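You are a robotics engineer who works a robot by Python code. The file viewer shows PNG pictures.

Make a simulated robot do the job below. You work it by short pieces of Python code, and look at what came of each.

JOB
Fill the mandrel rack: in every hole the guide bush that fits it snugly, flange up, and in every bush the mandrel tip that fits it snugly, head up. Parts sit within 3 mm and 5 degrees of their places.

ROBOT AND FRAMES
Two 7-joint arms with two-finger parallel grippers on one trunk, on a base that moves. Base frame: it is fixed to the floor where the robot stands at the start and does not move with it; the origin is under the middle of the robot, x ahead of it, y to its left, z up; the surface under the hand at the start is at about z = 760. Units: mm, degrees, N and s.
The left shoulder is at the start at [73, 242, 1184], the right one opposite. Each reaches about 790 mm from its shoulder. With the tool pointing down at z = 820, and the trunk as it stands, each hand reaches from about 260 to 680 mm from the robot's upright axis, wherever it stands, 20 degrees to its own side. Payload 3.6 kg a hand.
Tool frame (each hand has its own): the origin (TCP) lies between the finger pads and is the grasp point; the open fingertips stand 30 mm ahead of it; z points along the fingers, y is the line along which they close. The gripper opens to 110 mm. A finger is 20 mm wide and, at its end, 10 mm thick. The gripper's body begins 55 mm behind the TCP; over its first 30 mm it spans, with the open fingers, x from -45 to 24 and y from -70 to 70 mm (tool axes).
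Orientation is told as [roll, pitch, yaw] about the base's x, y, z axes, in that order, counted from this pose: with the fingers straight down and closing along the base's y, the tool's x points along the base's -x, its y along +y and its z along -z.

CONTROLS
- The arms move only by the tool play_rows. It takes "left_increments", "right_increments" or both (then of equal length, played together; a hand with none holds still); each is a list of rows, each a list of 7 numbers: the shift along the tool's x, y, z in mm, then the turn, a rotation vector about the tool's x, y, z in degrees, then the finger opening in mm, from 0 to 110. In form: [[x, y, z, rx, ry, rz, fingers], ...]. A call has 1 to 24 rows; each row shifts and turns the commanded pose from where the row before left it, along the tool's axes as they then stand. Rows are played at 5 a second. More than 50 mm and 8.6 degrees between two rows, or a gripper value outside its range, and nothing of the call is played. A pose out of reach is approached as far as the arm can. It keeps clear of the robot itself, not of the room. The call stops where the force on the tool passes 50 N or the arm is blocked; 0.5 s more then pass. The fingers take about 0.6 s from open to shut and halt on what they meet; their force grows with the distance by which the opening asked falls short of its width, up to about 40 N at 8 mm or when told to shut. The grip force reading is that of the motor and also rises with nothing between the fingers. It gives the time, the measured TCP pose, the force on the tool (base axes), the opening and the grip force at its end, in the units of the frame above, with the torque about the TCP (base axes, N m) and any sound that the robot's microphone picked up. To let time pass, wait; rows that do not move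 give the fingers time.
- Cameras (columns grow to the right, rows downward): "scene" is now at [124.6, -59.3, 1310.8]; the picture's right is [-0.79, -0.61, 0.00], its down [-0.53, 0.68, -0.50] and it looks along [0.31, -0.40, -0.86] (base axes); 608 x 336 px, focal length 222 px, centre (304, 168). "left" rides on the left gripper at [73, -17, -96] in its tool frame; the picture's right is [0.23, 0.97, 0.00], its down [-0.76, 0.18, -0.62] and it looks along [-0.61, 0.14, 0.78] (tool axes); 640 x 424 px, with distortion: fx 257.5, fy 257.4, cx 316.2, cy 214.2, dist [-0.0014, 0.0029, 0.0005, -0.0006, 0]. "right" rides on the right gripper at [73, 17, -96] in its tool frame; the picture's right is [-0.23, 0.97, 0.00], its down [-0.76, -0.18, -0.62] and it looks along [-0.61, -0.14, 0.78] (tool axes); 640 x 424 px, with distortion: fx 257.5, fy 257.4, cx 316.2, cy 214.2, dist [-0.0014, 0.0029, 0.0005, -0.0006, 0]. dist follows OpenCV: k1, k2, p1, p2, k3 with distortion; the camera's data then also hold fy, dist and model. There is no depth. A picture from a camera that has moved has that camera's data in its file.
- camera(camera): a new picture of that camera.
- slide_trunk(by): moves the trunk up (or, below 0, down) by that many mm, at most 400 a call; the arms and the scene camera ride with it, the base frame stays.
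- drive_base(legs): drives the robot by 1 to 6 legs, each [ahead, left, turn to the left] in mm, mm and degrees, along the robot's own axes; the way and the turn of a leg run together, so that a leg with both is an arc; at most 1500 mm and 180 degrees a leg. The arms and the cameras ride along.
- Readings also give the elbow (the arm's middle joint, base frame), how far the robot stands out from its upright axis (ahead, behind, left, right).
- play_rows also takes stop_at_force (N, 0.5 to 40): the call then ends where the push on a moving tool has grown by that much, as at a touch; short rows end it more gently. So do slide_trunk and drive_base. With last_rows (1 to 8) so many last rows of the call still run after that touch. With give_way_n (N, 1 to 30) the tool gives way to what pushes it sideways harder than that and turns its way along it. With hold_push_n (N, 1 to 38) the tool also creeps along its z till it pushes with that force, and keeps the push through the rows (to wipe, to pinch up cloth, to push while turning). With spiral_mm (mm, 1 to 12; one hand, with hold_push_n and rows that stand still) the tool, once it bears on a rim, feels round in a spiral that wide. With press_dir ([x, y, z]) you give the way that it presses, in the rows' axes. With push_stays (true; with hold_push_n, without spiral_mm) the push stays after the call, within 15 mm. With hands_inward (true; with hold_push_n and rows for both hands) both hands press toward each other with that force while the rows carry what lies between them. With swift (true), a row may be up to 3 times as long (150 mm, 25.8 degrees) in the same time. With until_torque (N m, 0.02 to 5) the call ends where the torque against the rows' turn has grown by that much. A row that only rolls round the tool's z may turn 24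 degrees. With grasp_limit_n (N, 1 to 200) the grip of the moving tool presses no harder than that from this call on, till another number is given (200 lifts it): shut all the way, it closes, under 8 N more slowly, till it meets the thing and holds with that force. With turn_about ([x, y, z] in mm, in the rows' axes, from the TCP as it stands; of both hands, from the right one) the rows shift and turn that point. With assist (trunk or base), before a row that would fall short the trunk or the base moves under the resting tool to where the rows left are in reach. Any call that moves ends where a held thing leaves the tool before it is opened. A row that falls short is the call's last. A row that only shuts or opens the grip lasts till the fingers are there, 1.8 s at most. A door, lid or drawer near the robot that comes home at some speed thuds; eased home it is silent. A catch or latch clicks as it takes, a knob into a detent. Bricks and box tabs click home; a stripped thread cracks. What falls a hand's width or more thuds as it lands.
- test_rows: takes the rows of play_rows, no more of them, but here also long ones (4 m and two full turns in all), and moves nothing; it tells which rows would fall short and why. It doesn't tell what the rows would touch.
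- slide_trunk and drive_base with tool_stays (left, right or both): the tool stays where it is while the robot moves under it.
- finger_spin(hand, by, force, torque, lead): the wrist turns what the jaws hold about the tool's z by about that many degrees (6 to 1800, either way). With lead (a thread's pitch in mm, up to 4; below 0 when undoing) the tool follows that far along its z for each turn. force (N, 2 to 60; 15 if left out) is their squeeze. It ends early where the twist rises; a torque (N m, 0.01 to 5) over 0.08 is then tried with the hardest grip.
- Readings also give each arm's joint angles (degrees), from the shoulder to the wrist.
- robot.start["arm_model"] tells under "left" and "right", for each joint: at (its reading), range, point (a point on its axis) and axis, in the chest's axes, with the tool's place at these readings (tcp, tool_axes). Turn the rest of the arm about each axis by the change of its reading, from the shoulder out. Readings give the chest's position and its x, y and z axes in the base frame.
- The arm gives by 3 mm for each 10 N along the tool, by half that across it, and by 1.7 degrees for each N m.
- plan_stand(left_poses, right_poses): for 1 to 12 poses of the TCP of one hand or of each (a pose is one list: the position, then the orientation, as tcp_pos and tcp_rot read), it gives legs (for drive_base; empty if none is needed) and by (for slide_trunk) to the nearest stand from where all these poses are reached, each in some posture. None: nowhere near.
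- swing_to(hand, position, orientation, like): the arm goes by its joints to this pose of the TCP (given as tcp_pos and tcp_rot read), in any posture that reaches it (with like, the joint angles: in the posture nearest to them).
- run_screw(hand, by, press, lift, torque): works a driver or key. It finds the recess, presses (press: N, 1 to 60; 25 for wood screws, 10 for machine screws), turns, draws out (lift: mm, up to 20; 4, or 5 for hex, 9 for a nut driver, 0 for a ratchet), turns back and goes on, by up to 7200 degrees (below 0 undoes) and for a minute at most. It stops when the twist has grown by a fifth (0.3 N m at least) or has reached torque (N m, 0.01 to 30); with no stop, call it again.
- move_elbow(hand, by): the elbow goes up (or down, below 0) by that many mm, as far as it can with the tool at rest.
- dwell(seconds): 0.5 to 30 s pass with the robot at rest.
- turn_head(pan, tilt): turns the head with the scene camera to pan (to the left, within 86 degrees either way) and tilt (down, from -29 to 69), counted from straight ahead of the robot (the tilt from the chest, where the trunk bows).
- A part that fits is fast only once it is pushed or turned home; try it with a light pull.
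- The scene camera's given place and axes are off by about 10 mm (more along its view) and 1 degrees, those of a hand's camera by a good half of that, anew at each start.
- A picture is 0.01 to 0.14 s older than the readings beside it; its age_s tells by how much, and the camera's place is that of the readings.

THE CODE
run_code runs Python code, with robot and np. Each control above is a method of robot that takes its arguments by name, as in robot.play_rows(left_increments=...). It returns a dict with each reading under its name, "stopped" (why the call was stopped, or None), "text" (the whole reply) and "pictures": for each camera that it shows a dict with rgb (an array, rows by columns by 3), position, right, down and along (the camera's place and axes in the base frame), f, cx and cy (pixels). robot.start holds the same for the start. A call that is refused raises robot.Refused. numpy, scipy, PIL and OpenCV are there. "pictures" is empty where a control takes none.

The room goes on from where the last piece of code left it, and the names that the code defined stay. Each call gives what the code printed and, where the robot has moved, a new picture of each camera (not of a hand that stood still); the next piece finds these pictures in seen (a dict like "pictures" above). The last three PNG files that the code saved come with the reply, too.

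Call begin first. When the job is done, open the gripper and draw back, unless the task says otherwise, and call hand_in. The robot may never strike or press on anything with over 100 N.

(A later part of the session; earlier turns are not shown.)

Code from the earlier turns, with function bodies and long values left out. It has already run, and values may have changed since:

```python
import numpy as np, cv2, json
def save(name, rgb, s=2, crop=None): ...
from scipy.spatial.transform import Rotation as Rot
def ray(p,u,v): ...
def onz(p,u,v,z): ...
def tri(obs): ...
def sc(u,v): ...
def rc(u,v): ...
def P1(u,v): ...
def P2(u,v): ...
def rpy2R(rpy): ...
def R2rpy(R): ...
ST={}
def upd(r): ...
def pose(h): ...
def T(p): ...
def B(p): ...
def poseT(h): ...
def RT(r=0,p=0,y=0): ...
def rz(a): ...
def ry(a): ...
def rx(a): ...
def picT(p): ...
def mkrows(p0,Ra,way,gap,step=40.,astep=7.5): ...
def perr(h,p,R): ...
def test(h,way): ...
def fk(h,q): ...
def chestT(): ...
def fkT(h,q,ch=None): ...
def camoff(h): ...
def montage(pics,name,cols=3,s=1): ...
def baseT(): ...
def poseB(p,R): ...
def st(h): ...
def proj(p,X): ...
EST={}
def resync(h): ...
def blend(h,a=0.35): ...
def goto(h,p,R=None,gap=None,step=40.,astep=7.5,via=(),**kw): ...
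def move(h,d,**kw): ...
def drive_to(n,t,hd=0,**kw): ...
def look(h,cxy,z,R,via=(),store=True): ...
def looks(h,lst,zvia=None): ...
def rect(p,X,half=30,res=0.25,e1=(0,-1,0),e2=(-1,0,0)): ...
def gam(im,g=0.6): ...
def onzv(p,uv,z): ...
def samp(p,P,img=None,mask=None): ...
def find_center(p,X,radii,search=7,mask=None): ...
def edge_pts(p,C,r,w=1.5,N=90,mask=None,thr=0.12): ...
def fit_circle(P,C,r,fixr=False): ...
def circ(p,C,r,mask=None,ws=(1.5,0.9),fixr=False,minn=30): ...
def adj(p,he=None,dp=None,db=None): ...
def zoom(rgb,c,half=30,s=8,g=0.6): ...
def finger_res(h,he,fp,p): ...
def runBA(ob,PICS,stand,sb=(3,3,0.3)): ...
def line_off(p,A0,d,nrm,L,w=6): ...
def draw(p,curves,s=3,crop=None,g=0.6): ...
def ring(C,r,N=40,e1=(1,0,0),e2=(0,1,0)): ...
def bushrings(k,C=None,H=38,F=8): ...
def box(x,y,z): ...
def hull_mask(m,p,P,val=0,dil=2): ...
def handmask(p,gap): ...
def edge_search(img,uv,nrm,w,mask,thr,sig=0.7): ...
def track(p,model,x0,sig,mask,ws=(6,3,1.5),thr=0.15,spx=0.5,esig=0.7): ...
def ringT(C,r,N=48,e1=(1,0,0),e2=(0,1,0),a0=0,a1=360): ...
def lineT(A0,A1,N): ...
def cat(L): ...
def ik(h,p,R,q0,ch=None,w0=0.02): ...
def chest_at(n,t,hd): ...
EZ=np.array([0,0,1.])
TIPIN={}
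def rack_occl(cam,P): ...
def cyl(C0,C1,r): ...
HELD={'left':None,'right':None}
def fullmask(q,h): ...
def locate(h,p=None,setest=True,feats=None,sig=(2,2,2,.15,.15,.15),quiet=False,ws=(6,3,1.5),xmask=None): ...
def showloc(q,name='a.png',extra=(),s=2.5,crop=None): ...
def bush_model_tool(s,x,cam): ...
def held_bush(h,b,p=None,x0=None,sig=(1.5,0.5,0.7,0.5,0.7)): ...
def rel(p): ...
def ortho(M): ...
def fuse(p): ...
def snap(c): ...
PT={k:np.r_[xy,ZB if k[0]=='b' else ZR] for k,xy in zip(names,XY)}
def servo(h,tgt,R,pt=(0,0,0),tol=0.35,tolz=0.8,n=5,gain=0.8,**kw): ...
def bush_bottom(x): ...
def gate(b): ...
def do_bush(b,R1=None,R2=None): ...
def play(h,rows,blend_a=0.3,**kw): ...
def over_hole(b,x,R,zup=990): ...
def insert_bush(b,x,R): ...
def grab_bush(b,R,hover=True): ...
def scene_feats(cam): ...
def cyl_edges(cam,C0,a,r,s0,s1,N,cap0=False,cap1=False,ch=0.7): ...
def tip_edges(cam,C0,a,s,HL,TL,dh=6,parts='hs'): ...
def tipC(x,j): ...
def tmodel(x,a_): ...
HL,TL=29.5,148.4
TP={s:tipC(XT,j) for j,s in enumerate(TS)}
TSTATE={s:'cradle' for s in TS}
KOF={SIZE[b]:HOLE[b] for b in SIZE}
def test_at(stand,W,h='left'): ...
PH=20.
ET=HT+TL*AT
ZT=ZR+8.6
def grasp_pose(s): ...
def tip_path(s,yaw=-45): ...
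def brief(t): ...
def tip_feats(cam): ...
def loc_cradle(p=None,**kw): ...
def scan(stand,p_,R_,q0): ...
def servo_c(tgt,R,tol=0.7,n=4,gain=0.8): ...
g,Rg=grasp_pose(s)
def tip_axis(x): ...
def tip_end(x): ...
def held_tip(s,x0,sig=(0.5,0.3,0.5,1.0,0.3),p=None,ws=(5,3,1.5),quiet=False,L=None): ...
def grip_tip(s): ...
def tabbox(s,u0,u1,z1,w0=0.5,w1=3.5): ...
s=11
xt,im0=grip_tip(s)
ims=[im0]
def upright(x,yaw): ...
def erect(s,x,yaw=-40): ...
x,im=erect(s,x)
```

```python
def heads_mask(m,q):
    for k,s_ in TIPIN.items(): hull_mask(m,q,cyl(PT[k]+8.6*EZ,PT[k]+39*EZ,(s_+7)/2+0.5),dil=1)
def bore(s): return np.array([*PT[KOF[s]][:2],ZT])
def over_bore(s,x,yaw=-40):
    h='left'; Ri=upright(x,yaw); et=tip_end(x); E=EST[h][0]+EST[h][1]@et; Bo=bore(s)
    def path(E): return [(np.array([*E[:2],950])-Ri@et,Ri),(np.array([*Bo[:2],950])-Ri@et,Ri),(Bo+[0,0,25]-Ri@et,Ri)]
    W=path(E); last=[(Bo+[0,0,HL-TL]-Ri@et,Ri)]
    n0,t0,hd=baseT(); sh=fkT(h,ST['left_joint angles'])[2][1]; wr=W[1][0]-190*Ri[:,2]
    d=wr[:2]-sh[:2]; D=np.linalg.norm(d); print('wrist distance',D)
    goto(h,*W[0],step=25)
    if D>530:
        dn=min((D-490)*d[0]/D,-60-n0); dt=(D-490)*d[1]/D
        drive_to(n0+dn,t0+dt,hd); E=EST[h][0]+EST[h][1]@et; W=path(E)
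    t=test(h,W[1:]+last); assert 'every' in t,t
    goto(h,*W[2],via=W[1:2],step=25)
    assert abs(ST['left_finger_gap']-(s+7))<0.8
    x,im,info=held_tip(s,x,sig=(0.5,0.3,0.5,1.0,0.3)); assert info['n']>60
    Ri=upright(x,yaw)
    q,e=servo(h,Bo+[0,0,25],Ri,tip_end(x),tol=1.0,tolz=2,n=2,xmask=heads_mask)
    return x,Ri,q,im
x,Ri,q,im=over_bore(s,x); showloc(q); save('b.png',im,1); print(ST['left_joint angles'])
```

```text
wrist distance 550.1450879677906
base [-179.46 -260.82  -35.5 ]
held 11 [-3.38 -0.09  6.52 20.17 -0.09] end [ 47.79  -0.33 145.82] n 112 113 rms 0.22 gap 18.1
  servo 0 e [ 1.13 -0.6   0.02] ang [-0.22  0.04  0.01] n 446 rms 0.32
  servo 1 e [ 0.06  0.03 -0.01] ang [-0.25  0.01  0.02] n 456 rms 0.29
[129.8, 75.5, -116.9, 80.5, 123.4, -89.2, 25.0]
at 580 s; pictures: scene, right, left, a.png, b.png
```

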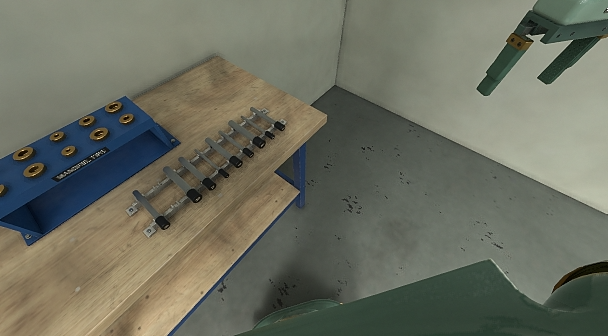

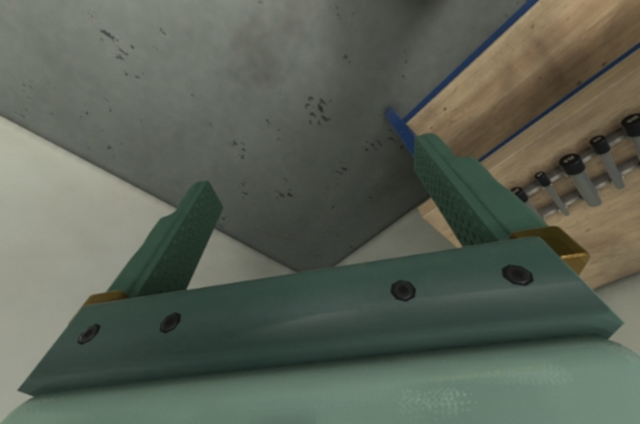

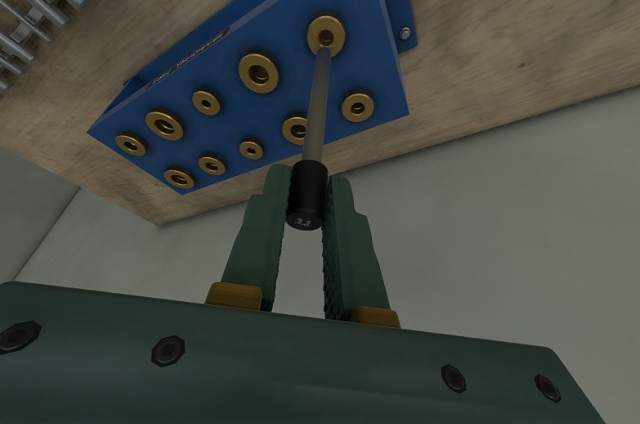

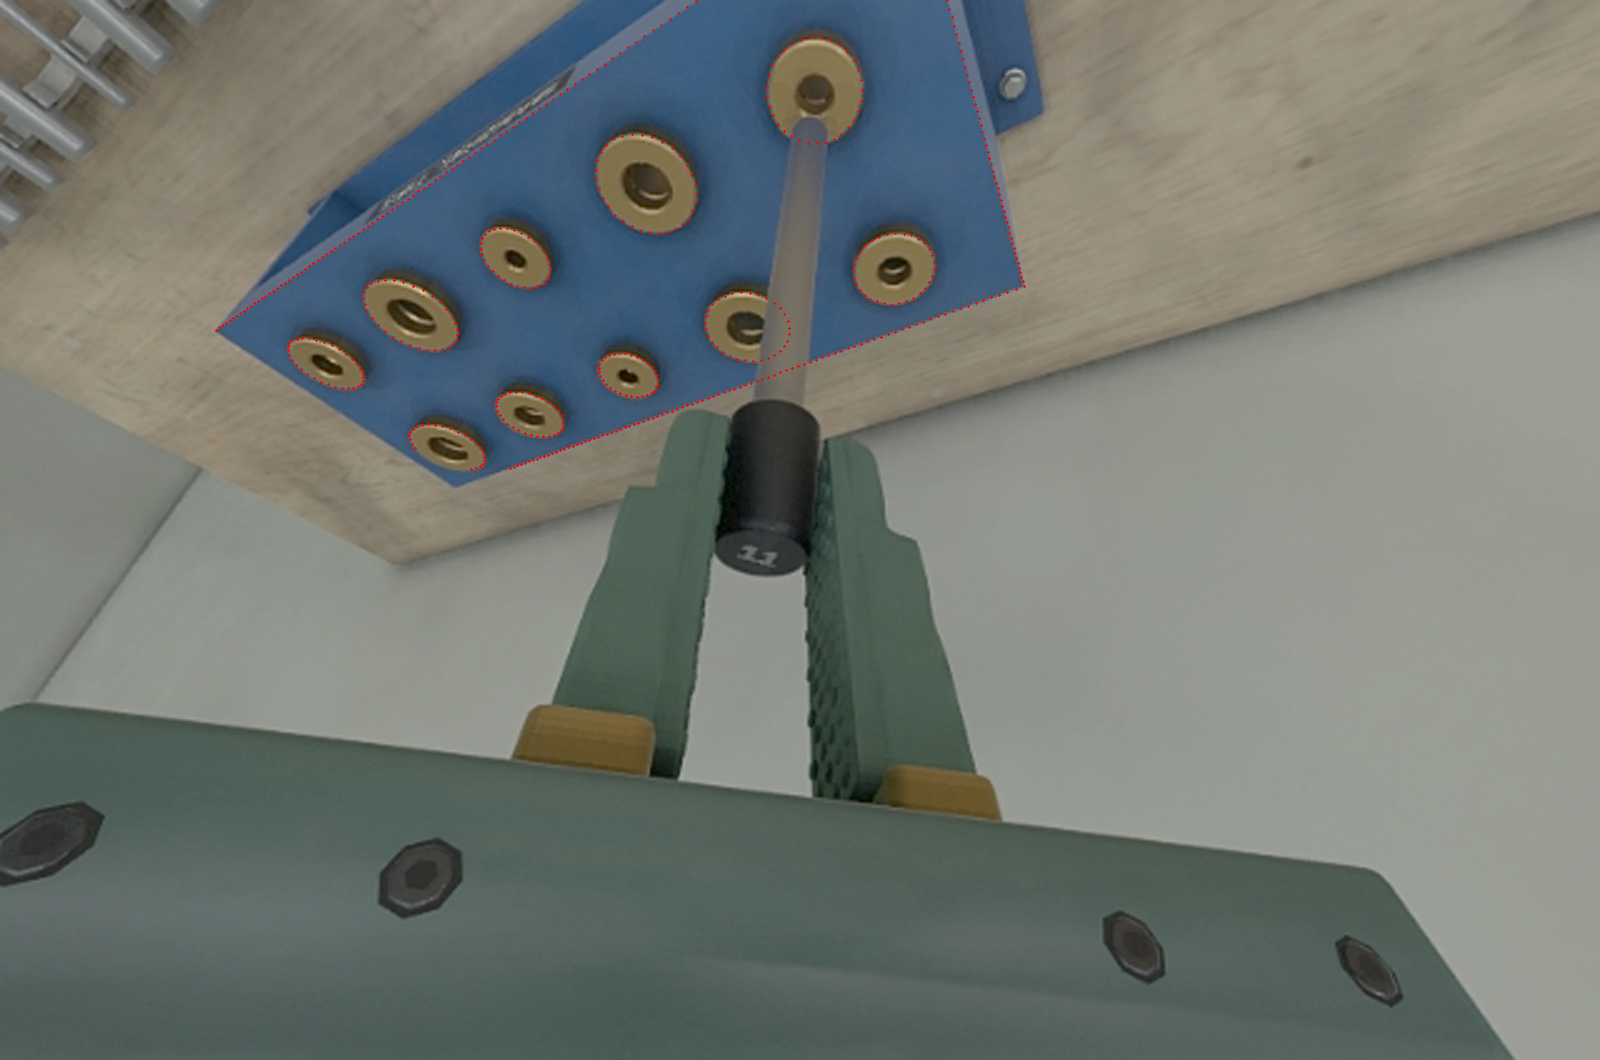

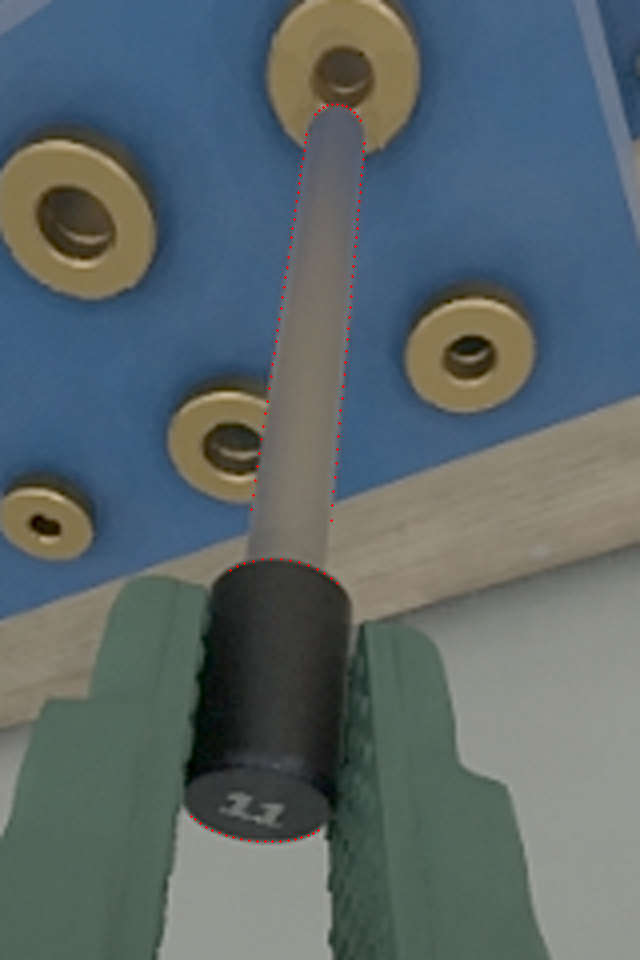

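```python
h='left'; Bo=bore(s); et=tip_end(x)
goto(h,Bo+[0,0,4]-Ri@et,Ri,step=10,blend_a=0)
q,e=servo(h,Bo+[0,0,3],Ri,et,tol=0.3,tolz=1.2,n=6,xmask=heads_mask)
im1=draw(q,[ring(Bo,s/2),ring(q['tcp']+q['R']@et,s/2)],10,(285,10,365,90))
r=move(h,[0,0,-11],step=1.5,stop_at_force=4); print(ST['left_ft_force'],ST['left_wrist_torque'])
q=locate(h,xmask=heads_mask); d=q['tcp']+q['R']@et-Bo; print('end rel bore',d)
im2=draw(q,[ring(Bo,s/2)],10,(285,10,365,90)); montage([im1,im2],'a.png',2)
```

```text
servo 0 e [-0.12 -2.    0.01] ang [-0.18 -0.06  0.01] n 468 rms 0.35
  servo 1 e [0.23 0.35 0.09] ang [-0.16 -0.05  0.02] n 469 rms 0.35
  servo 2 e [ 0.32 -0.19 -0.92] ang [-0.17 -0.02  0.01] n 467 rms 0.35
  servo 3 e [-0.2  -0.5   0.21] ang [-0.15 -0.05  0.02] n 474 rms 0.34
  servo 4 e [-0.79 -0.19 -0.74] ang [-0.16 -0.03  0.03] n 476 rms 0.35
  servo 5 e [ 0.09 -0.13  0.31] ang [-0.16 -0.04  0.02] n 473 rms 0.34
[0.2, -1.4, -1.4] [-0.03, -0.04, 0.01]
loc left [-0.91 -0.42 -1.    0.08 -0.03  0.13] n 476 / 507 rms 0.35 vs est [-0.53 -0.22 -0.31]
end rel bore [-0.4  -0.25 -8.61]
at 589 s; pictures: scene, left, a.png
```

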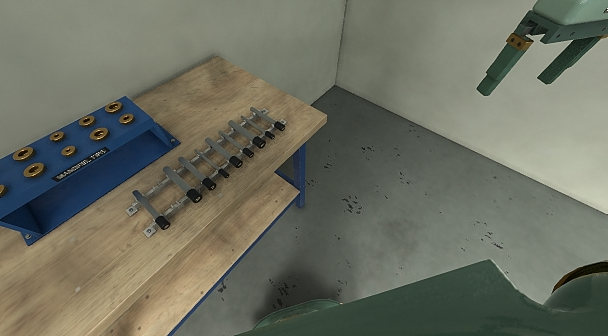

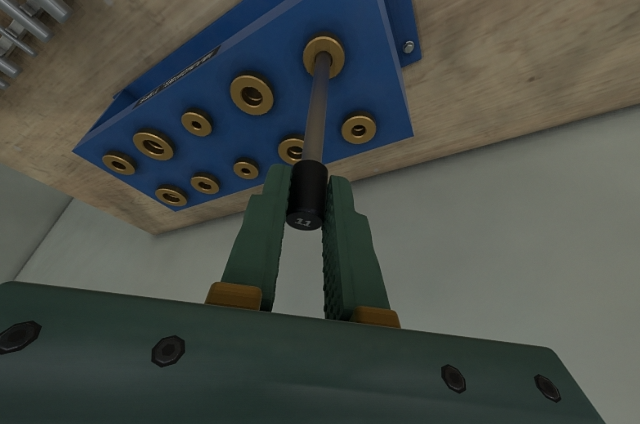

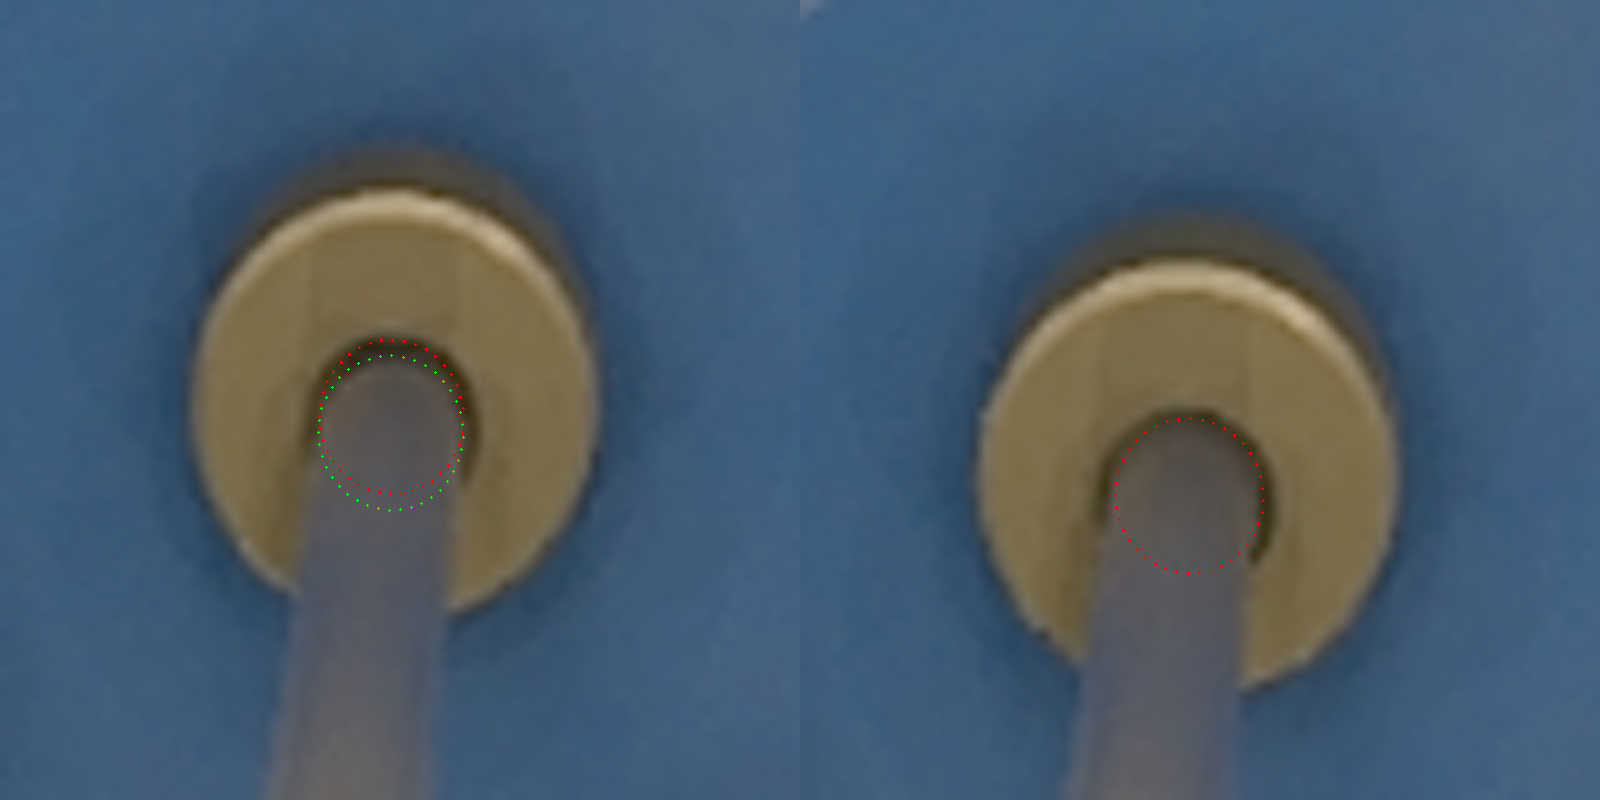

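```python
def sink_tip(s,x):
    h='left'; Bo=bore(s); hp=np.array(x[:3])+HL*tip_axis(x)
    for i in range(12):
        q=locate(h,quiet=True,xmask=heads_mask); d=q['tcp']+q['R']@hp-Bo
        print('  head underside rel bore',d,'F',ST['left_ft_force'],'T',ST['left_wrist_torque'],'n',q['info']['n'])
        if d[2]<1.6: return True
        dz=min(d[2]+0.5,28) if d[2]>32 else (d[2]-4 if d[2]>8 else d[2]+1)
        r=move(h,[-0.5*d[0],-0.5*d[1],-dz],step=4 if dz>8 else 1.5,stop_at_force=8 if dz>8 else 5)
    return False
def release_tip(s):
    h='left'
    play(h,[[0,0,0,0,0,0,s+7+12]],blend_a=0); HELD[h]=None; TSTATE[s]='rack'; TIPIN[KOF[s]]=s
    r=move(h,[0,0,35],step=5,stop_at_force=6); assert not r['stopped']
    move(h,[0,0,30],step=15)
    q=locate(h,xmask=heads_mask); Bo=bore(s)
    showloc(q,extra=[ring(Bo+HL*EZ,(s+7)/2)],s=2)
if sink_tip(s,x): release_tip(s)
```

```text
head underside rel bore [ -0.46  -0.45 110.39] F [-0.4, -0.3, -2.1] T [0.01, -0.03, 0.0] n 477
  head underside rel bore [-0.05  0.04 82.81] F [0.7, 0.5, -0.6] T [-0.03, 0.02, 0.01] n 450
  head underside rel bore [ 0.55 -0.64 53.73] F [-1.8, 2.9, -0.8] T [0.26, 0.09, 0.0] n 459
  head underside rel bore [ 0.35 -0.46 26.94] F [-0.9, 1.5, -1.3] T [0.12, 0.02, 0.0] n 397
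  head underside rel bore [ 0.04 -0.57  3.97] F [0.8, 5.1, -0.2] T [0.14, -0.02, 0.05] n 276
STOPPED left stopped in row 4 (left hand): the force on the tool changed by as much as was asked; the commanded pose now lies on the row's line, as far along as the tool got
  head underside rel bore [ 0.25 -0.44  1.16] F [-1.5, 3.8, 2.0] T [0.16, 0.05, 0.03] n 252
loc left [-0.2  -0.24 -0.77 -0.03 -0.25  0.1 ] n 465 / 490 rms 0.33 vs est [ 0.86 -0.13 -1.08]
at 606 s; pictures: scene, left, a.png
```

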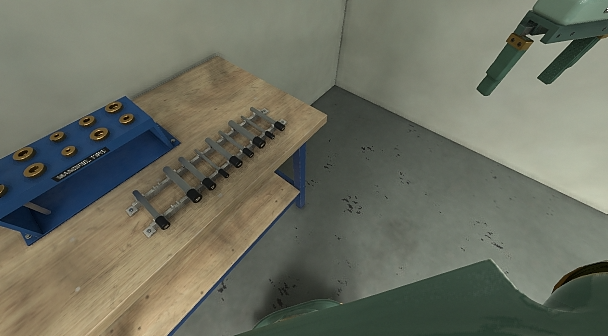

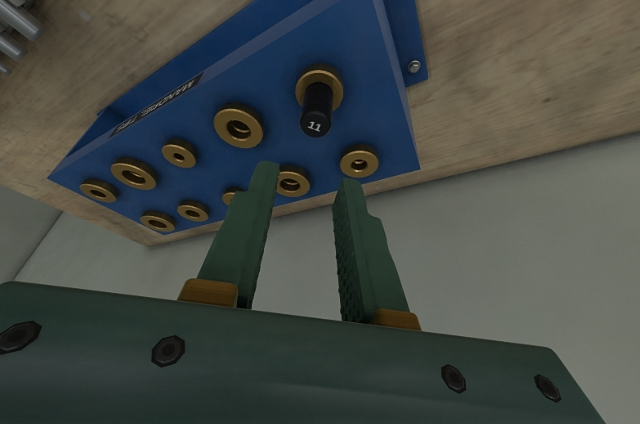

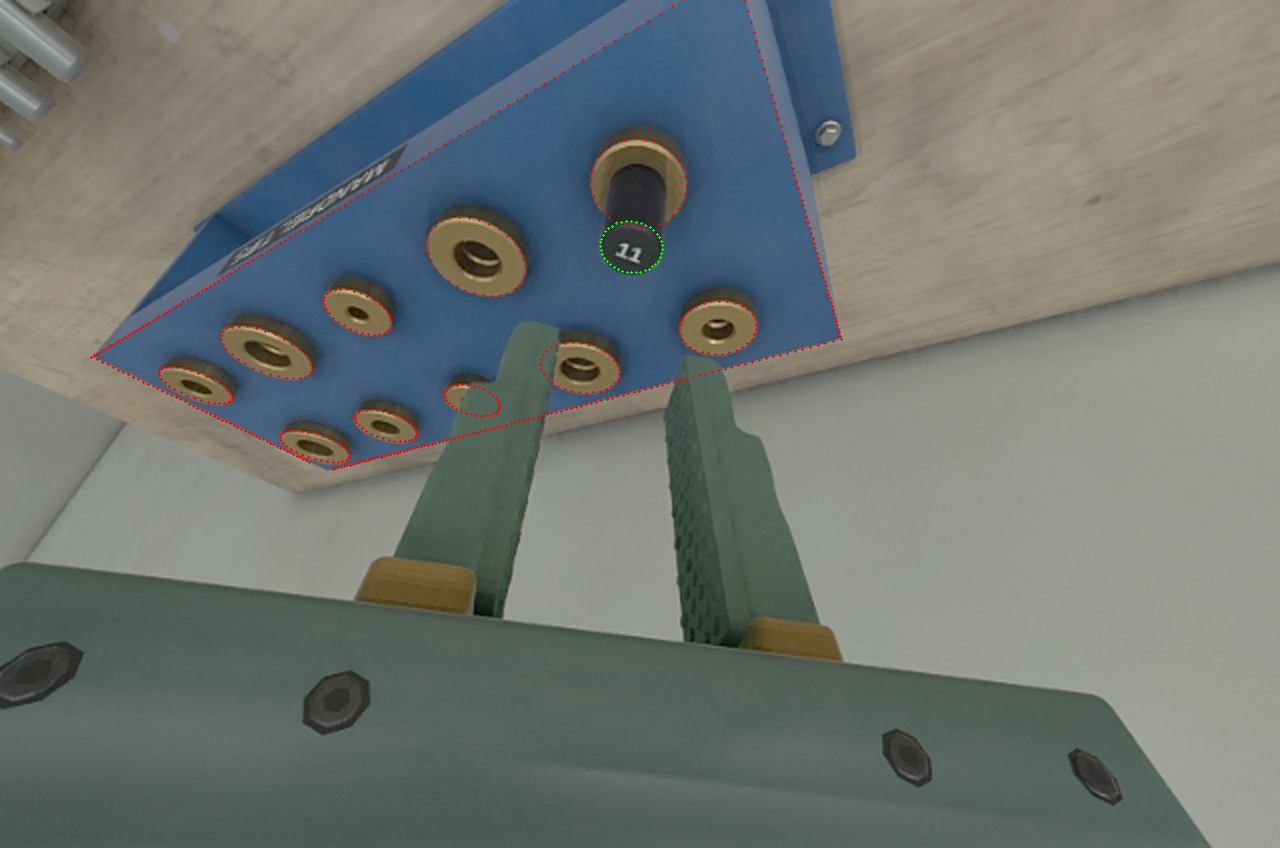

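```python
def go_pick(s):
    h='left'; C,a=TP[s]; g,Rg=grasp_pose(s); p0,Ra=EST[h]
    n0,t0,hd=baseT(); stnd=(-240,C[1]+85,-35)
    # hand to a place over the cradle as seen from the present stand, no nearer than is safe
    home=np.array([n0+240+395,t0-85,1000.])
    goto(h,home,RT(0,-PH,-100),via=[([p0[0],p0[1],max(p0[2],1000)],Ra)],gap=s+7+10)
    drive_to(*stnd)
    E=C+(TL-55)*a+[0,0,50]; W=[]
    R=RT(0,-PH,-140); W.append((E-R@ET,R))
    for an in (85,60,30):
        R=ry(an)@Rg; W.append((C+TL*a+[0,0,50]-55*a*(1-np.cos(np.radians(an)))-R@ET,R))
    W.append((g+[-8,0,55],Rg))
    t=test(h,W+[(g,Rg)]); assert 'every' in t,t
    goto(h,*W[-1],via=W[:-1],step=35,astep=8)
    print(ST['left_joint angles'])
    q=loc_cradle()
    g=g+[-0.5,0,0]
    goto(h,g+[-3,0,28],Rg,step=15,blend_a=0)
    q=servo_c(g+[-3,0,28],Rg,tol=1.2,n=3)
    r=goto(h,g+[-1,0,1],Rg,step=4,stop_at_force=6,blend_a=0); assert not r['stopped']
    q=servo_c(g,Rg,tol=0.65); print('F',ST['left_ft_force'])
    return q
def grip_tip(s):
    h='left'
    play(h,[[0,0,0,0,0,0,0]],blend_a=0,grasp_limit_n=200)
    print('gap',ST['left_finger_gap'],'head',s+7,'grip',ST['left_grip_force'],'F',ST['left_ft_force'],ST['left_wrist_torque'])
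    assert abs(ST['left_finger_gap']-(s+7))<0.8
    q=loc_cradle(setest=False); C,a=TP[s]; c=q['R'].T@(C-q['tcp']); a=q['R'].T@a
    x0=np.r_[c[0],0,c[2],np.degrees(np.arctan2(a[0],a[2])),0]; print('by scene',c,x0[3],np.degrees(a[1]))
    TSTATE[s]='hand'
    x,im0,_=held_tip(s,x0,p=q['raw']); ims=[im0]
    for dz,stp in ((4,1),(8,2)):
        r=move(h,[0,0,dz],step=stp,stop_at_force=10)
        upd(robot.dwell(seconds=0.5)); print('F',ST['left_mean force'],ST['left_wrist_torque'],'gap',ST['left_finger_gap'])
        x1,im,info=held_tip(s,x,sig=(1.0,0.3,0.7,2,0.3)); ims.append(im)
        montage(ims,'a.png',3,0.6)
        assert not r['stopped'] and info['n']>70 and np.linalg.norm(x1[:3]-x[:3])<1.5 and abs(x1[3]-x[3])<1.5, 'slip?'
        x=x1
    return x
s=14
q=go_pick(s); x=grip_tip(s)
```

```text
base [-242.09 -215.26  -35.5 ]
[80.7, 27.7, -125.5, 109.1, 66.1, -144.4, 16.5]
loc left [-0.54 -1.2   0.24  0.07 -0.37  0.16] n 265 / 278 rms 0.35 vs est [-1.01 -1.99 -0.24]
  servo 0 e [ 1.06 -0.96  1.23] ang [-0.23  0.23  0.1 ] n 353 rms 0.38
  servo 1 e [ 0.74 -0.68 -0.27] ang [-0.2   0.26  0.12] n 357 rms 0.37
  servo 0 e [ 0.84  0.27 -0.67] ang [ 0.11 -0.07  0.13] n 327 rms 0.44
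  servo 1 e [-0.25 -0.13 -0.27] ang [ 0.12 -0.07  0.14] n 328 rms 0.44
F [-0.3, -0.9, -0.1]
gap 21.4 head 21 grip 39.9 F [0.5, 0.5, 1.2] [0.01, -0.01, -0.01]
loc left [-0.59 -0.02  0.38  0.   -0.34  0.14] n 311 / 361 rms 0.45 vs est [ 0.11 -0.17 -0.15]
by scene [-4.16 -0.05  5.91] 20.05506920428203 -0.0926704690659394
held 14 [-4.16 -0.15  6.02 19.99 -0.11] end [ 46.58  -0.44 145.48] n 106 112 rms 0.35 gap 21.4
F [-0.05, 0.15, -1.88] [0.04, 0.16, 0.01] gap 21.4
held 14 [-4.13 -0.15  5.96 19.96 -0.11] end [ 46.52  -0.43 145.45] n 104 111 rms 0.34 gap 21.4
F [0.07, 0.05, -2.42] [0.02, 0.17, -0.02] gap 21.4
held 14 [-4.13 -0.15  5.85 20.12 -0.13] end [ 46.91  -0.48 145.2 ] n 110 116 rms 0.34 gap 21.4
at 628 s; pictures: scene, right, left, a.png
```

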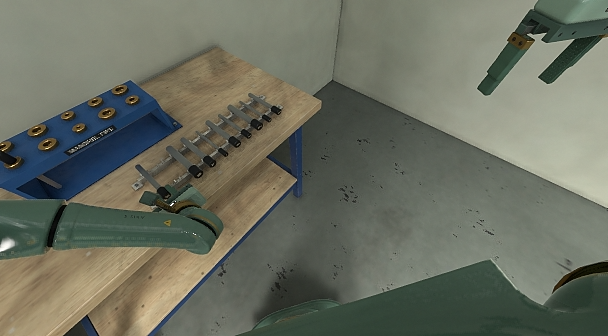

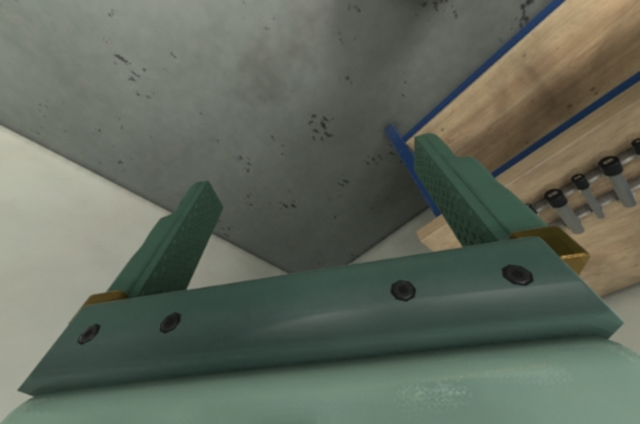

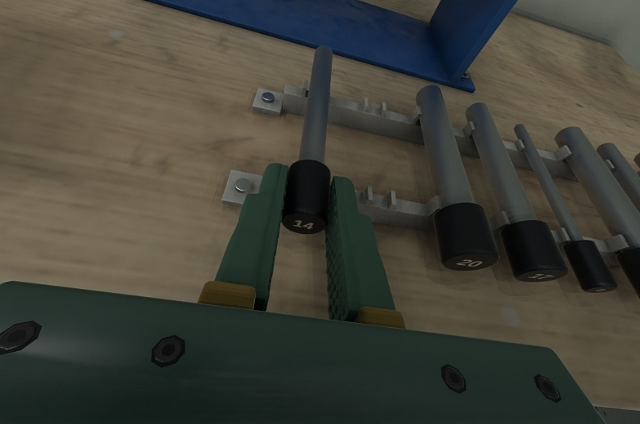

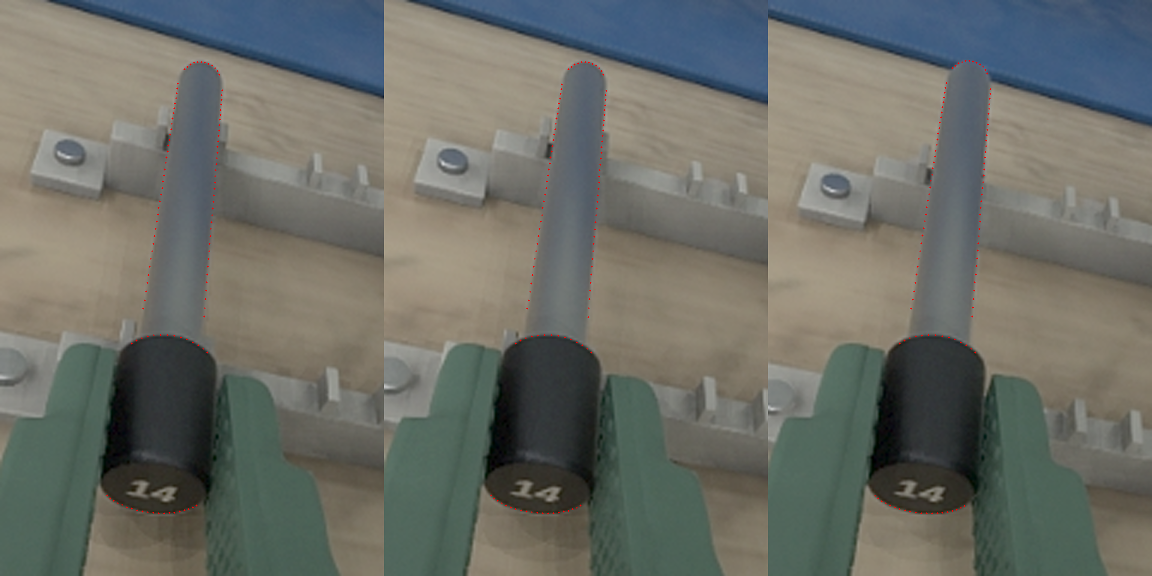

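```python
def enter_tip(s,x,Ri,yaw=-40):
    h='left'; Bo=bore(s); et=tip_end(x)
    goto(h,Bo+[0,0,4]-Ri@et,Ri,step=10,blend_a=0)
    for attempt in range(3):
        q,e=servo(h,Bo+[0,0,3],Ri,et,tol=0.35,tolz=1.2,n=6,xmask=heads_mask)
        assert abs(ST['left_finger_gap']-(s+7.2))<0.9
        r=move(h,[0,0,-11],step=1.5,stop_at_force=4)
        q=locate(h,quiet=True,xmask=heads_mask); d=q['tcp']+q['R']@et-Bo; print('end rel bore',d,'F',ST['left_ft_force'])
        if d[2]<-4.5: return x
        move(h,[0,0,8-d[2]])
        x,im,info=held_tip(s,x,sig=(0.7,0.3,1.0,1.5,0.3)); et=tip_end(x); Ri=upright(x,yaw)
        goto(h,Bo+[0,0,4]-Ri@et,Ri,step=10,blend_a=0)
    raise RuntimeError('not in')
def place_tip(s,x,yaw=-40):
    x,im=erect(s,x,yaw)
    x,Ri,q,im=over_bore(s,x,yaw); save('b.png',im,0.6)
    x=enter_tip(s,x,Ri,yaw)
    if sink_tip(s,x): release_tip(s)
    else: print('NOT DOWN')
    return x
def over_bore(s,x,yaw=-40):
    h='left'; Ri=upright(x,yaw); et=tip_end(x); E=EST[h][0]+EST[h][1]@et; Bo=bore(s)
    def path(E): return [(np.array([*E[:2],950])-Ri@et,Ri),(np.array([*Bo[:2],950])-Ri@et,Ri),(Bo+[0,0,25]-Ri@et,Ri)]
    W=path(E); last=[(Bo+[0,0,HL-TL]-Ri@et,Ri)]
    n0,t0,hd=baseT(); sh=fkT(h,ST['left_joint angles'])[2][1]; wr=W[1][0]-190*Ri[:,2]
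    d=wr[:2]-sh[:2]; D=np.linalg.norm(d); print('wrist distance',D)
    goto(h,*W[0],step=25)
    if D>530:
        dn=min((D-490)*d[0]/D,-60-n0); dt=(D-490)*d[1]/D
        drive_to(n0+dn,t0+dt,hd); E=EST[h][0]+EST[h][1]@et; W=path(E)
    assert abs(ST['left_finger_gap']-(s+7.2))<0.9
    t=test(h,W[1:]+last); assert 'every' in t,t
    goto(h,*W[2],via=W[1:2],step=25)
    assert abs(ST['left_finger_gap']-(s+7.2))<0.9
    x,im,info=held_tip(s,x,sig=(0.5,0.3,0.5,1.0,0.3)); assert info['n']>60
    Ri=upright(x,yaw)
    q,e=servo(h,Bo+[0,0,25],Ri,tip_end(x),tol=1.0,tolz=2,n=2,xmask=heads_mask)
    return x,Ri,q,im
x=place_tip(s,x)
```

```text
held 14 [-4.13  0.01  6.43 20.01 -0.18] end [ 46.65  -0.45 145.87] n 104 113 rms 0.37 gap 21.4
wrist distance 628.1102364372863
base [-114.52 -279.02  -35.4 ]
held 14 [-3.95  0.03  5.94 20.11 -0.19] end [ 47.07  -0.46 145.29] n 114 116 rms 0.29 gap 21.4
  servo 0 e [ 3.31 -1.2   0.5 ] ang [-0.11 -0.22  0.02] n 250 rms 0.26
  servo 1 e [ 0.4  -0.24 -0.94] ang [-0.08 -0.25  0.04] n 244 rms 0.28
  servo 0 e [-0.81 -0.92  0.32] ang [ 0.14  0.06 -0.03] n 239 rms 0.29
  servo 1 e [-0.51  1.19  0.12] ang [ 0.12  0.07 -0.04] n 239 rms 0.29
  servo 2 e [-0.5   0.86 -0.47] ang [ 0.11  0.1  -0.06] n 242 rms 0.29
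  servo 3 e [ 0.13 -0.34 -0.24] ang [ 0.16  0.06 -0.02] n 243 rms 0.28
  servo 4 e [ 0.17 -0.29 -0.19] ang [ 0.14  0.06 -0.02] n 244 rms 0.28
end rel bore [ 0.39 -0.08 -8.83] F [-0.3, -0.5, -1.9]
  head underside rel bore [  0.28   0.32 110.15] F [-0.3, 0.3, -2.2] T [0.02, 0.02, 0.01] n 234
  head underside rel bore [ 0.61 -0.52 84.64] F [-0.3, 0.9, -3.6] T [0.2, 0.22, 0.03] n 223
  head underside rel bore [ 0.65  0.26 54.79] F [-2.3, -0.9, -2.0] T [0.08, 0.23, -0.01] n 209
  head underside rel bore [-0.22  0.62 26.15] F [0.1, -1.4, -2.2] T [-0.12, 0.03, -0.01] n 180
  head underside rel bore [0.64 0.24 4.73] F [-0.7, 0.6, -3.3] T [-0.01, 0.02, -0.01] n 152
STOPPED left stopped in row 4 (left hand): the force on the tool changed by as much as was asked; the commanded pose now lies on the row's line, as far along as the tool got
  head underside rel bore [0.39 0.52 1.35] F [-0.9, -1.0, 0.1] T [-0.05, 0.01, 0.03] n 148
loc left [-0.09  0.58 -0.1  -0.01 -0.09  0.16] n 242 / 279 rms 0.39 vs est [-0.83  0.56 -0.9 ]
at 670 s; pictures: scene, right, left, b.png, a.png
```

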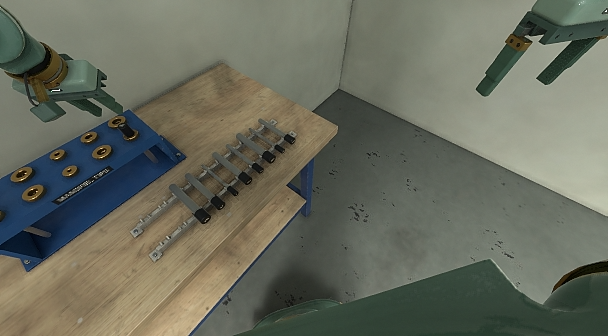

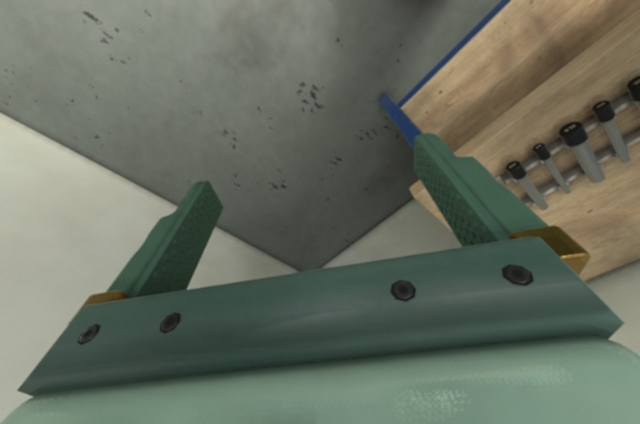

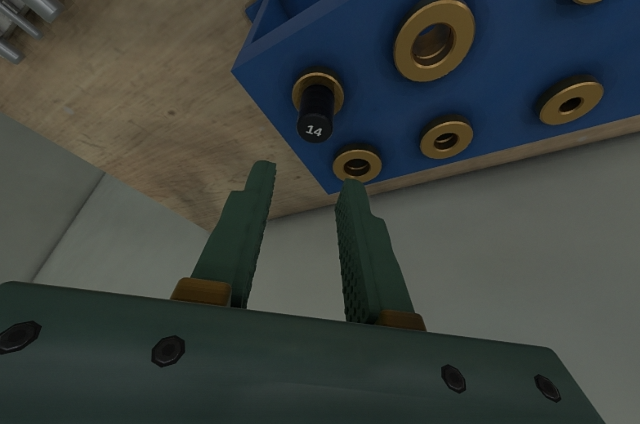

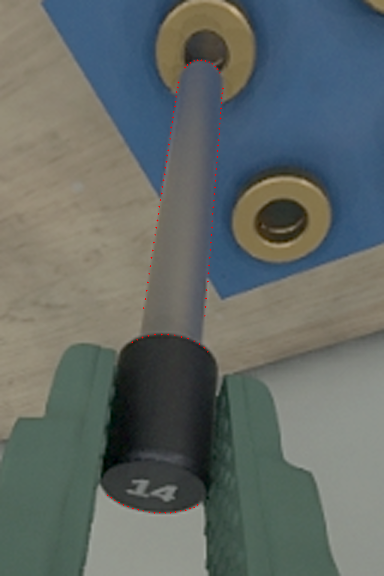

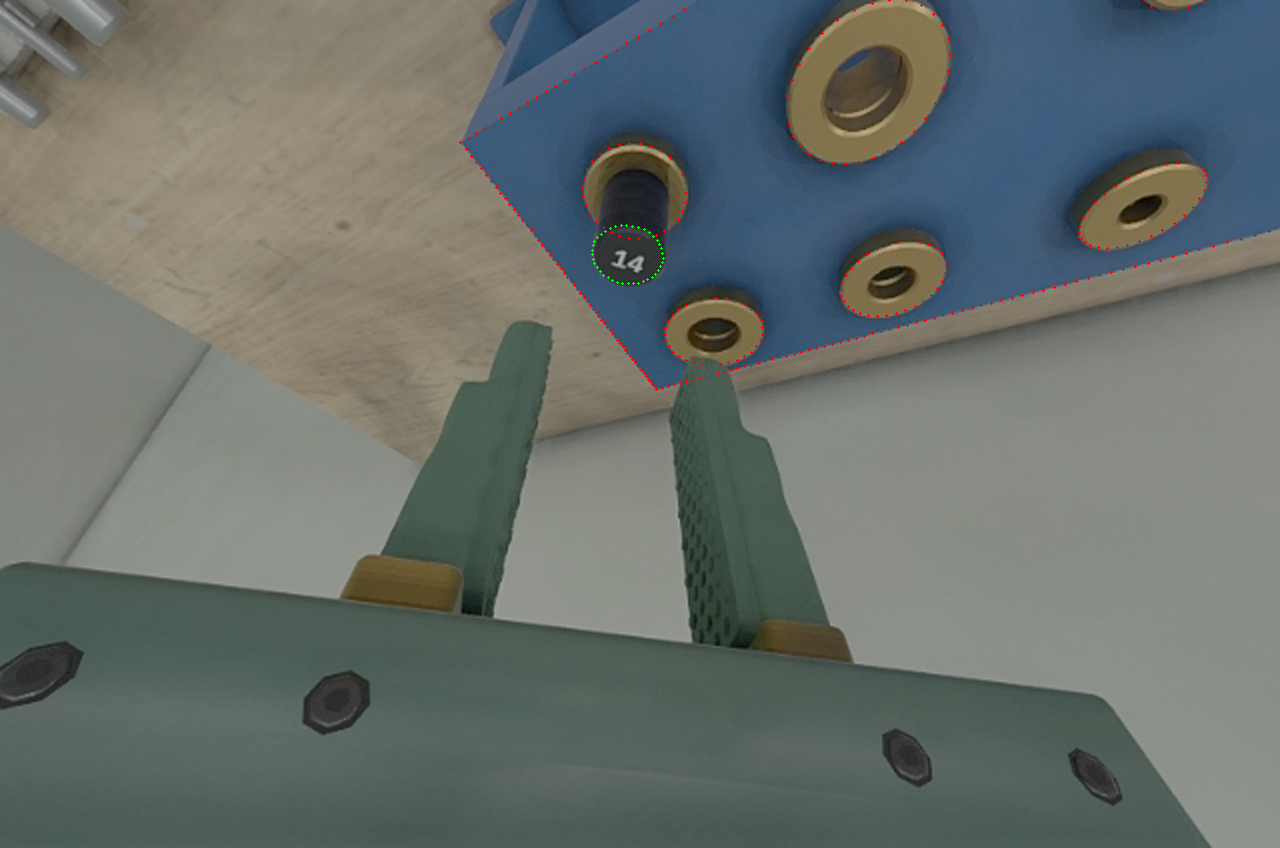

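```python
s=12.5
q=go_pick(s); x=grip_tip(s)
```

```text
base [-246.56 -501.05  -35.7 ]
[75.5, 32.0, -119.7, 108.1, 56.0, -140.0, 7.5]
loc left [-0.38  0.35 -0.73 -0.06 -0.41 -0.09] n 609 / 647 rms 0.37 vs est [-0.51 -0.7  -0.84]
  servo 0 e [-1.24 -0.84 -0.49] ang [-0.05  0.35  0.13] n 584 rms 0.41
  servo 1 e [0.45 0.31 0.37] ang [-0.06  0.34  0.15] n 580 rms 0.41
  servo 0 e [ 1.46  1.7  -1.28] ang [ 0.23 -0.06 -0.37] n 543 rms 0.41
  servo 1 e [0.43 1.32 0.17] ang [ 0.23 -0.06 -0.38] n 532 rms 0.42
  servo 2 e [-0.76 -0.43 -0.4 ] ang [ 0.22 -0.03 -0.4 ] n 529 rms 0.42
  servo 3 e [ 0.51 -0.21  0.01] ang [ 0.23 -0.06 -0.38] n 519 rms 0.43
F [0.3, -0.3, -0.3]
gap 19.6 head 19.5 grip 40.0 F [-0.1, 0.8, 1.0] [0.01, -0.01, 0.03]
loc left [-0.52  1.04 -0.2  -0.01 -0.43  0.01] n 490 / 592 rms 0.47 vs est [-0.2   0.13  0.39]
by scene [-4.05  0.38  6.98] 19.989167148020194 0.43077766869552553
held 12.5 [-3.93 -0.07  7.14 19.93  0.37] end [ 46.65   0.89 146.65] n 101 112 rms 0.37 gap 19.6
F [0.08, -0.2, -1.95] [-0.01, 0.1, -0.02] gap 19.6
held 12.5 [-3.92 -0.23  7.15 19.93  0.39] end [ 46.65   0.78 146.67] n 103 115 rms 0.36 gap 19.6
F [-0.09, -0.05, -1.7] [0.02, 0.12, -0.03] gap 19.6
held 12.5 [-3.83 -0.17  6.94 19.88  0.35] end [ 46.63   0.75 146.5 ] n 99 114 rms 0.39 gap 19.6
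at 694 s; pictures: scene, right, left, a.png
```

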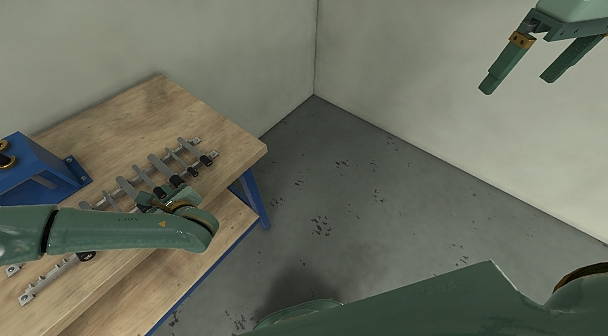

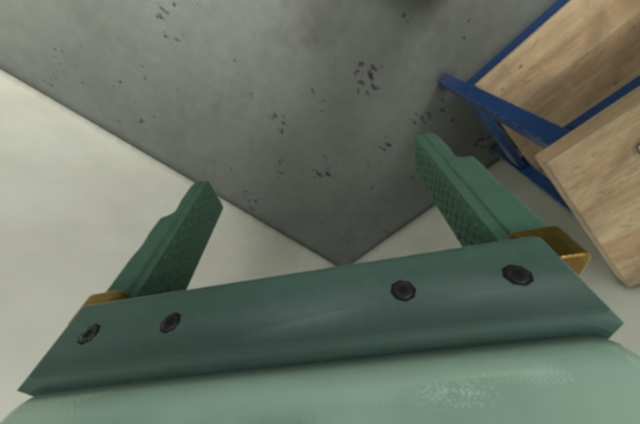

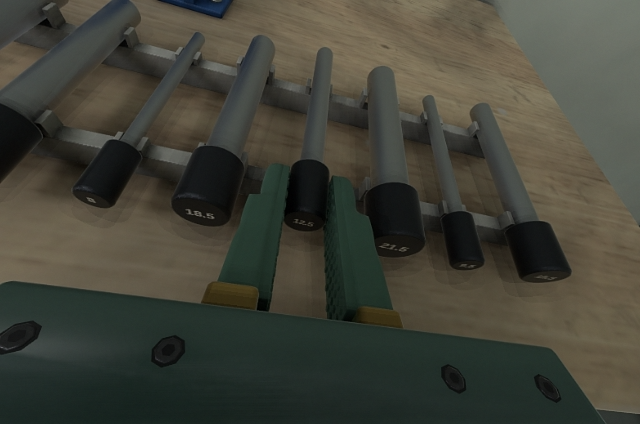

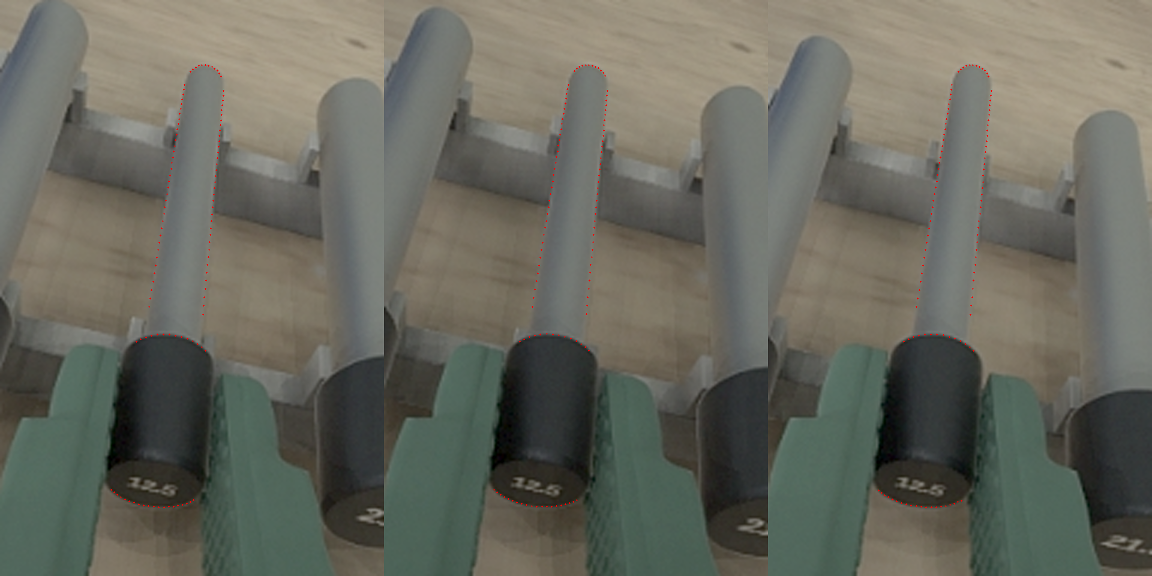

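```python
def over_bore(s,x,yaw=-40):
    h='left'; Ri=upright(x,yaw); et=tip_end(x); E=EST[h][0]+EST[h][1]@et; Bo=bore(s)
    def path(E): return [(np.array([*E[:2],950])-Ri@et,Ri),(np.array([*Bo[:2],950])-Ri@et,Ri),(Bo+[0,0,25]-Ri@et,Ri)]
    W=path(E); last=[(Bo+[0,0,HL-TL]-Ri@et,Ri)]
    n0,t0,hd=baseT(); sh=fkT(h,ST['left_joint angles'])[2][1]; wr=W[1][0]-190*Ri[:,2]
    d=wr[:2]-sh[:2]; print('wrist from shoulder',d)
    goto(h,*W[0],step=25)
    dt=d[1]-np.clip(d[1],-130,20); dn=np.clip(d[0]-480,0,-60-n0)
    drive_to(n0+dn,t0+dt,hd); E=EST[h][0]+EST[h][1]@et; W=path(E)
    assert abs(ST['left_finger_gap']-(s+7.2))<0.9
    t=test(h,W[1:]+last); assert 'every' in t,t
    goto(h,*W[2],via=W[1:2],step=25)
    assert abs(ST['left_finger_gap']-(s+7.2))<0.9
    x,im,info=held_tip(s,x,sig=(0.5,0.3,0.5,1.0,0.3)); assert info['n']>60
    Ri=upright(x,yaw)
    q,e=servo(h,Bo+[0,0,25],Ri,tip_end(x),tol=1.0,tolz=2,n=2,xmask=heads_mask)
    return x,Ri,q,im
x=place_tip(s,x,-30)
```

```text
STOPPED left stopped in row 10 (left hand): the held thing left the tool; the commanded pose is now the measured one
Traceback (most recent call last):
  File "code68", line 16, in place_tip
    x,im=erect(s,x,yaw)
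         ~~~~~^^^^^^^^^
  File "code63", line 11, in erect
    goto(h,*W[-1],via=W[1:-1],step=30,astep=7.6)
    ~~~~^^^^^^^^^^^^^^^^^^^^^^^^^^^^^^^^^^^^^^^^
  File "code14", line 34, in goto
    return play(h,mkrows(p0,Ra,list(via)+[(p,R)],gap,step,astep),**kw)
  File "code44", line 6, in play
    raise RuntimeError(r['text'])
RuntimeError: clock: 697.5
left_tcp_pos: [117.2, -667.2, 961.6]
left_tcp_rot: [-0.7, 9.6, 158.4]
left_ft_force: [0.4, -1.2, 0.3]
left_wrist_torque: [0.0, -0.02, 0.0]
left_finger_gap: 0.0
left_grip_force: 29.7
left_joint angles: [101.5, 49.5, -100.6, 97.3, 110.9, -97.5, -65.1]
left_elbow: [133.9, -376.1, 1189.1]
right_tcp_pos: [-587.2, -913.1, 1116.9]
right_tcp_rot: [0.0, 0.0, -57.6]
right_ft_force: [0.5, 0.3, 0.5]
right_wrist_torque: [-0.01, -0.01, 0.03]
right_finger_gap: 110.0
right_grip_force: 0.1
right_joint angles: [74.7, 83.4, -40.0, 114.8, 164.1, -153.7, 97.2]
right_elbow: [-807.7, -774.8, 1180.9]
left joints allow a turn about the tool's z of: [110.0, -250.0]
trunk travel left (down, up): [-300.0, 464.0]
robot x, y, heading: [-416.4, -372.2, -57.7]
stands out: [592.0, 288.0, 531.0, 617.0]
chest position: [-386.7, -415.6, 1187.2]
chest axes: [[0.5297, -0.8353, -0.1473], [0.8445, 0.5355, 0.0003], [0.0786, -0.1245, 0.9891]]
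head pan, tilt: [-15.1, 55.0]
heard: thud
stops so far: 1, the hardest at 56 N
stopped in row 10 (left hand): the held thing left the tool; the commanded pose is now the measured one
at 698 s; pictures: scene, left
```

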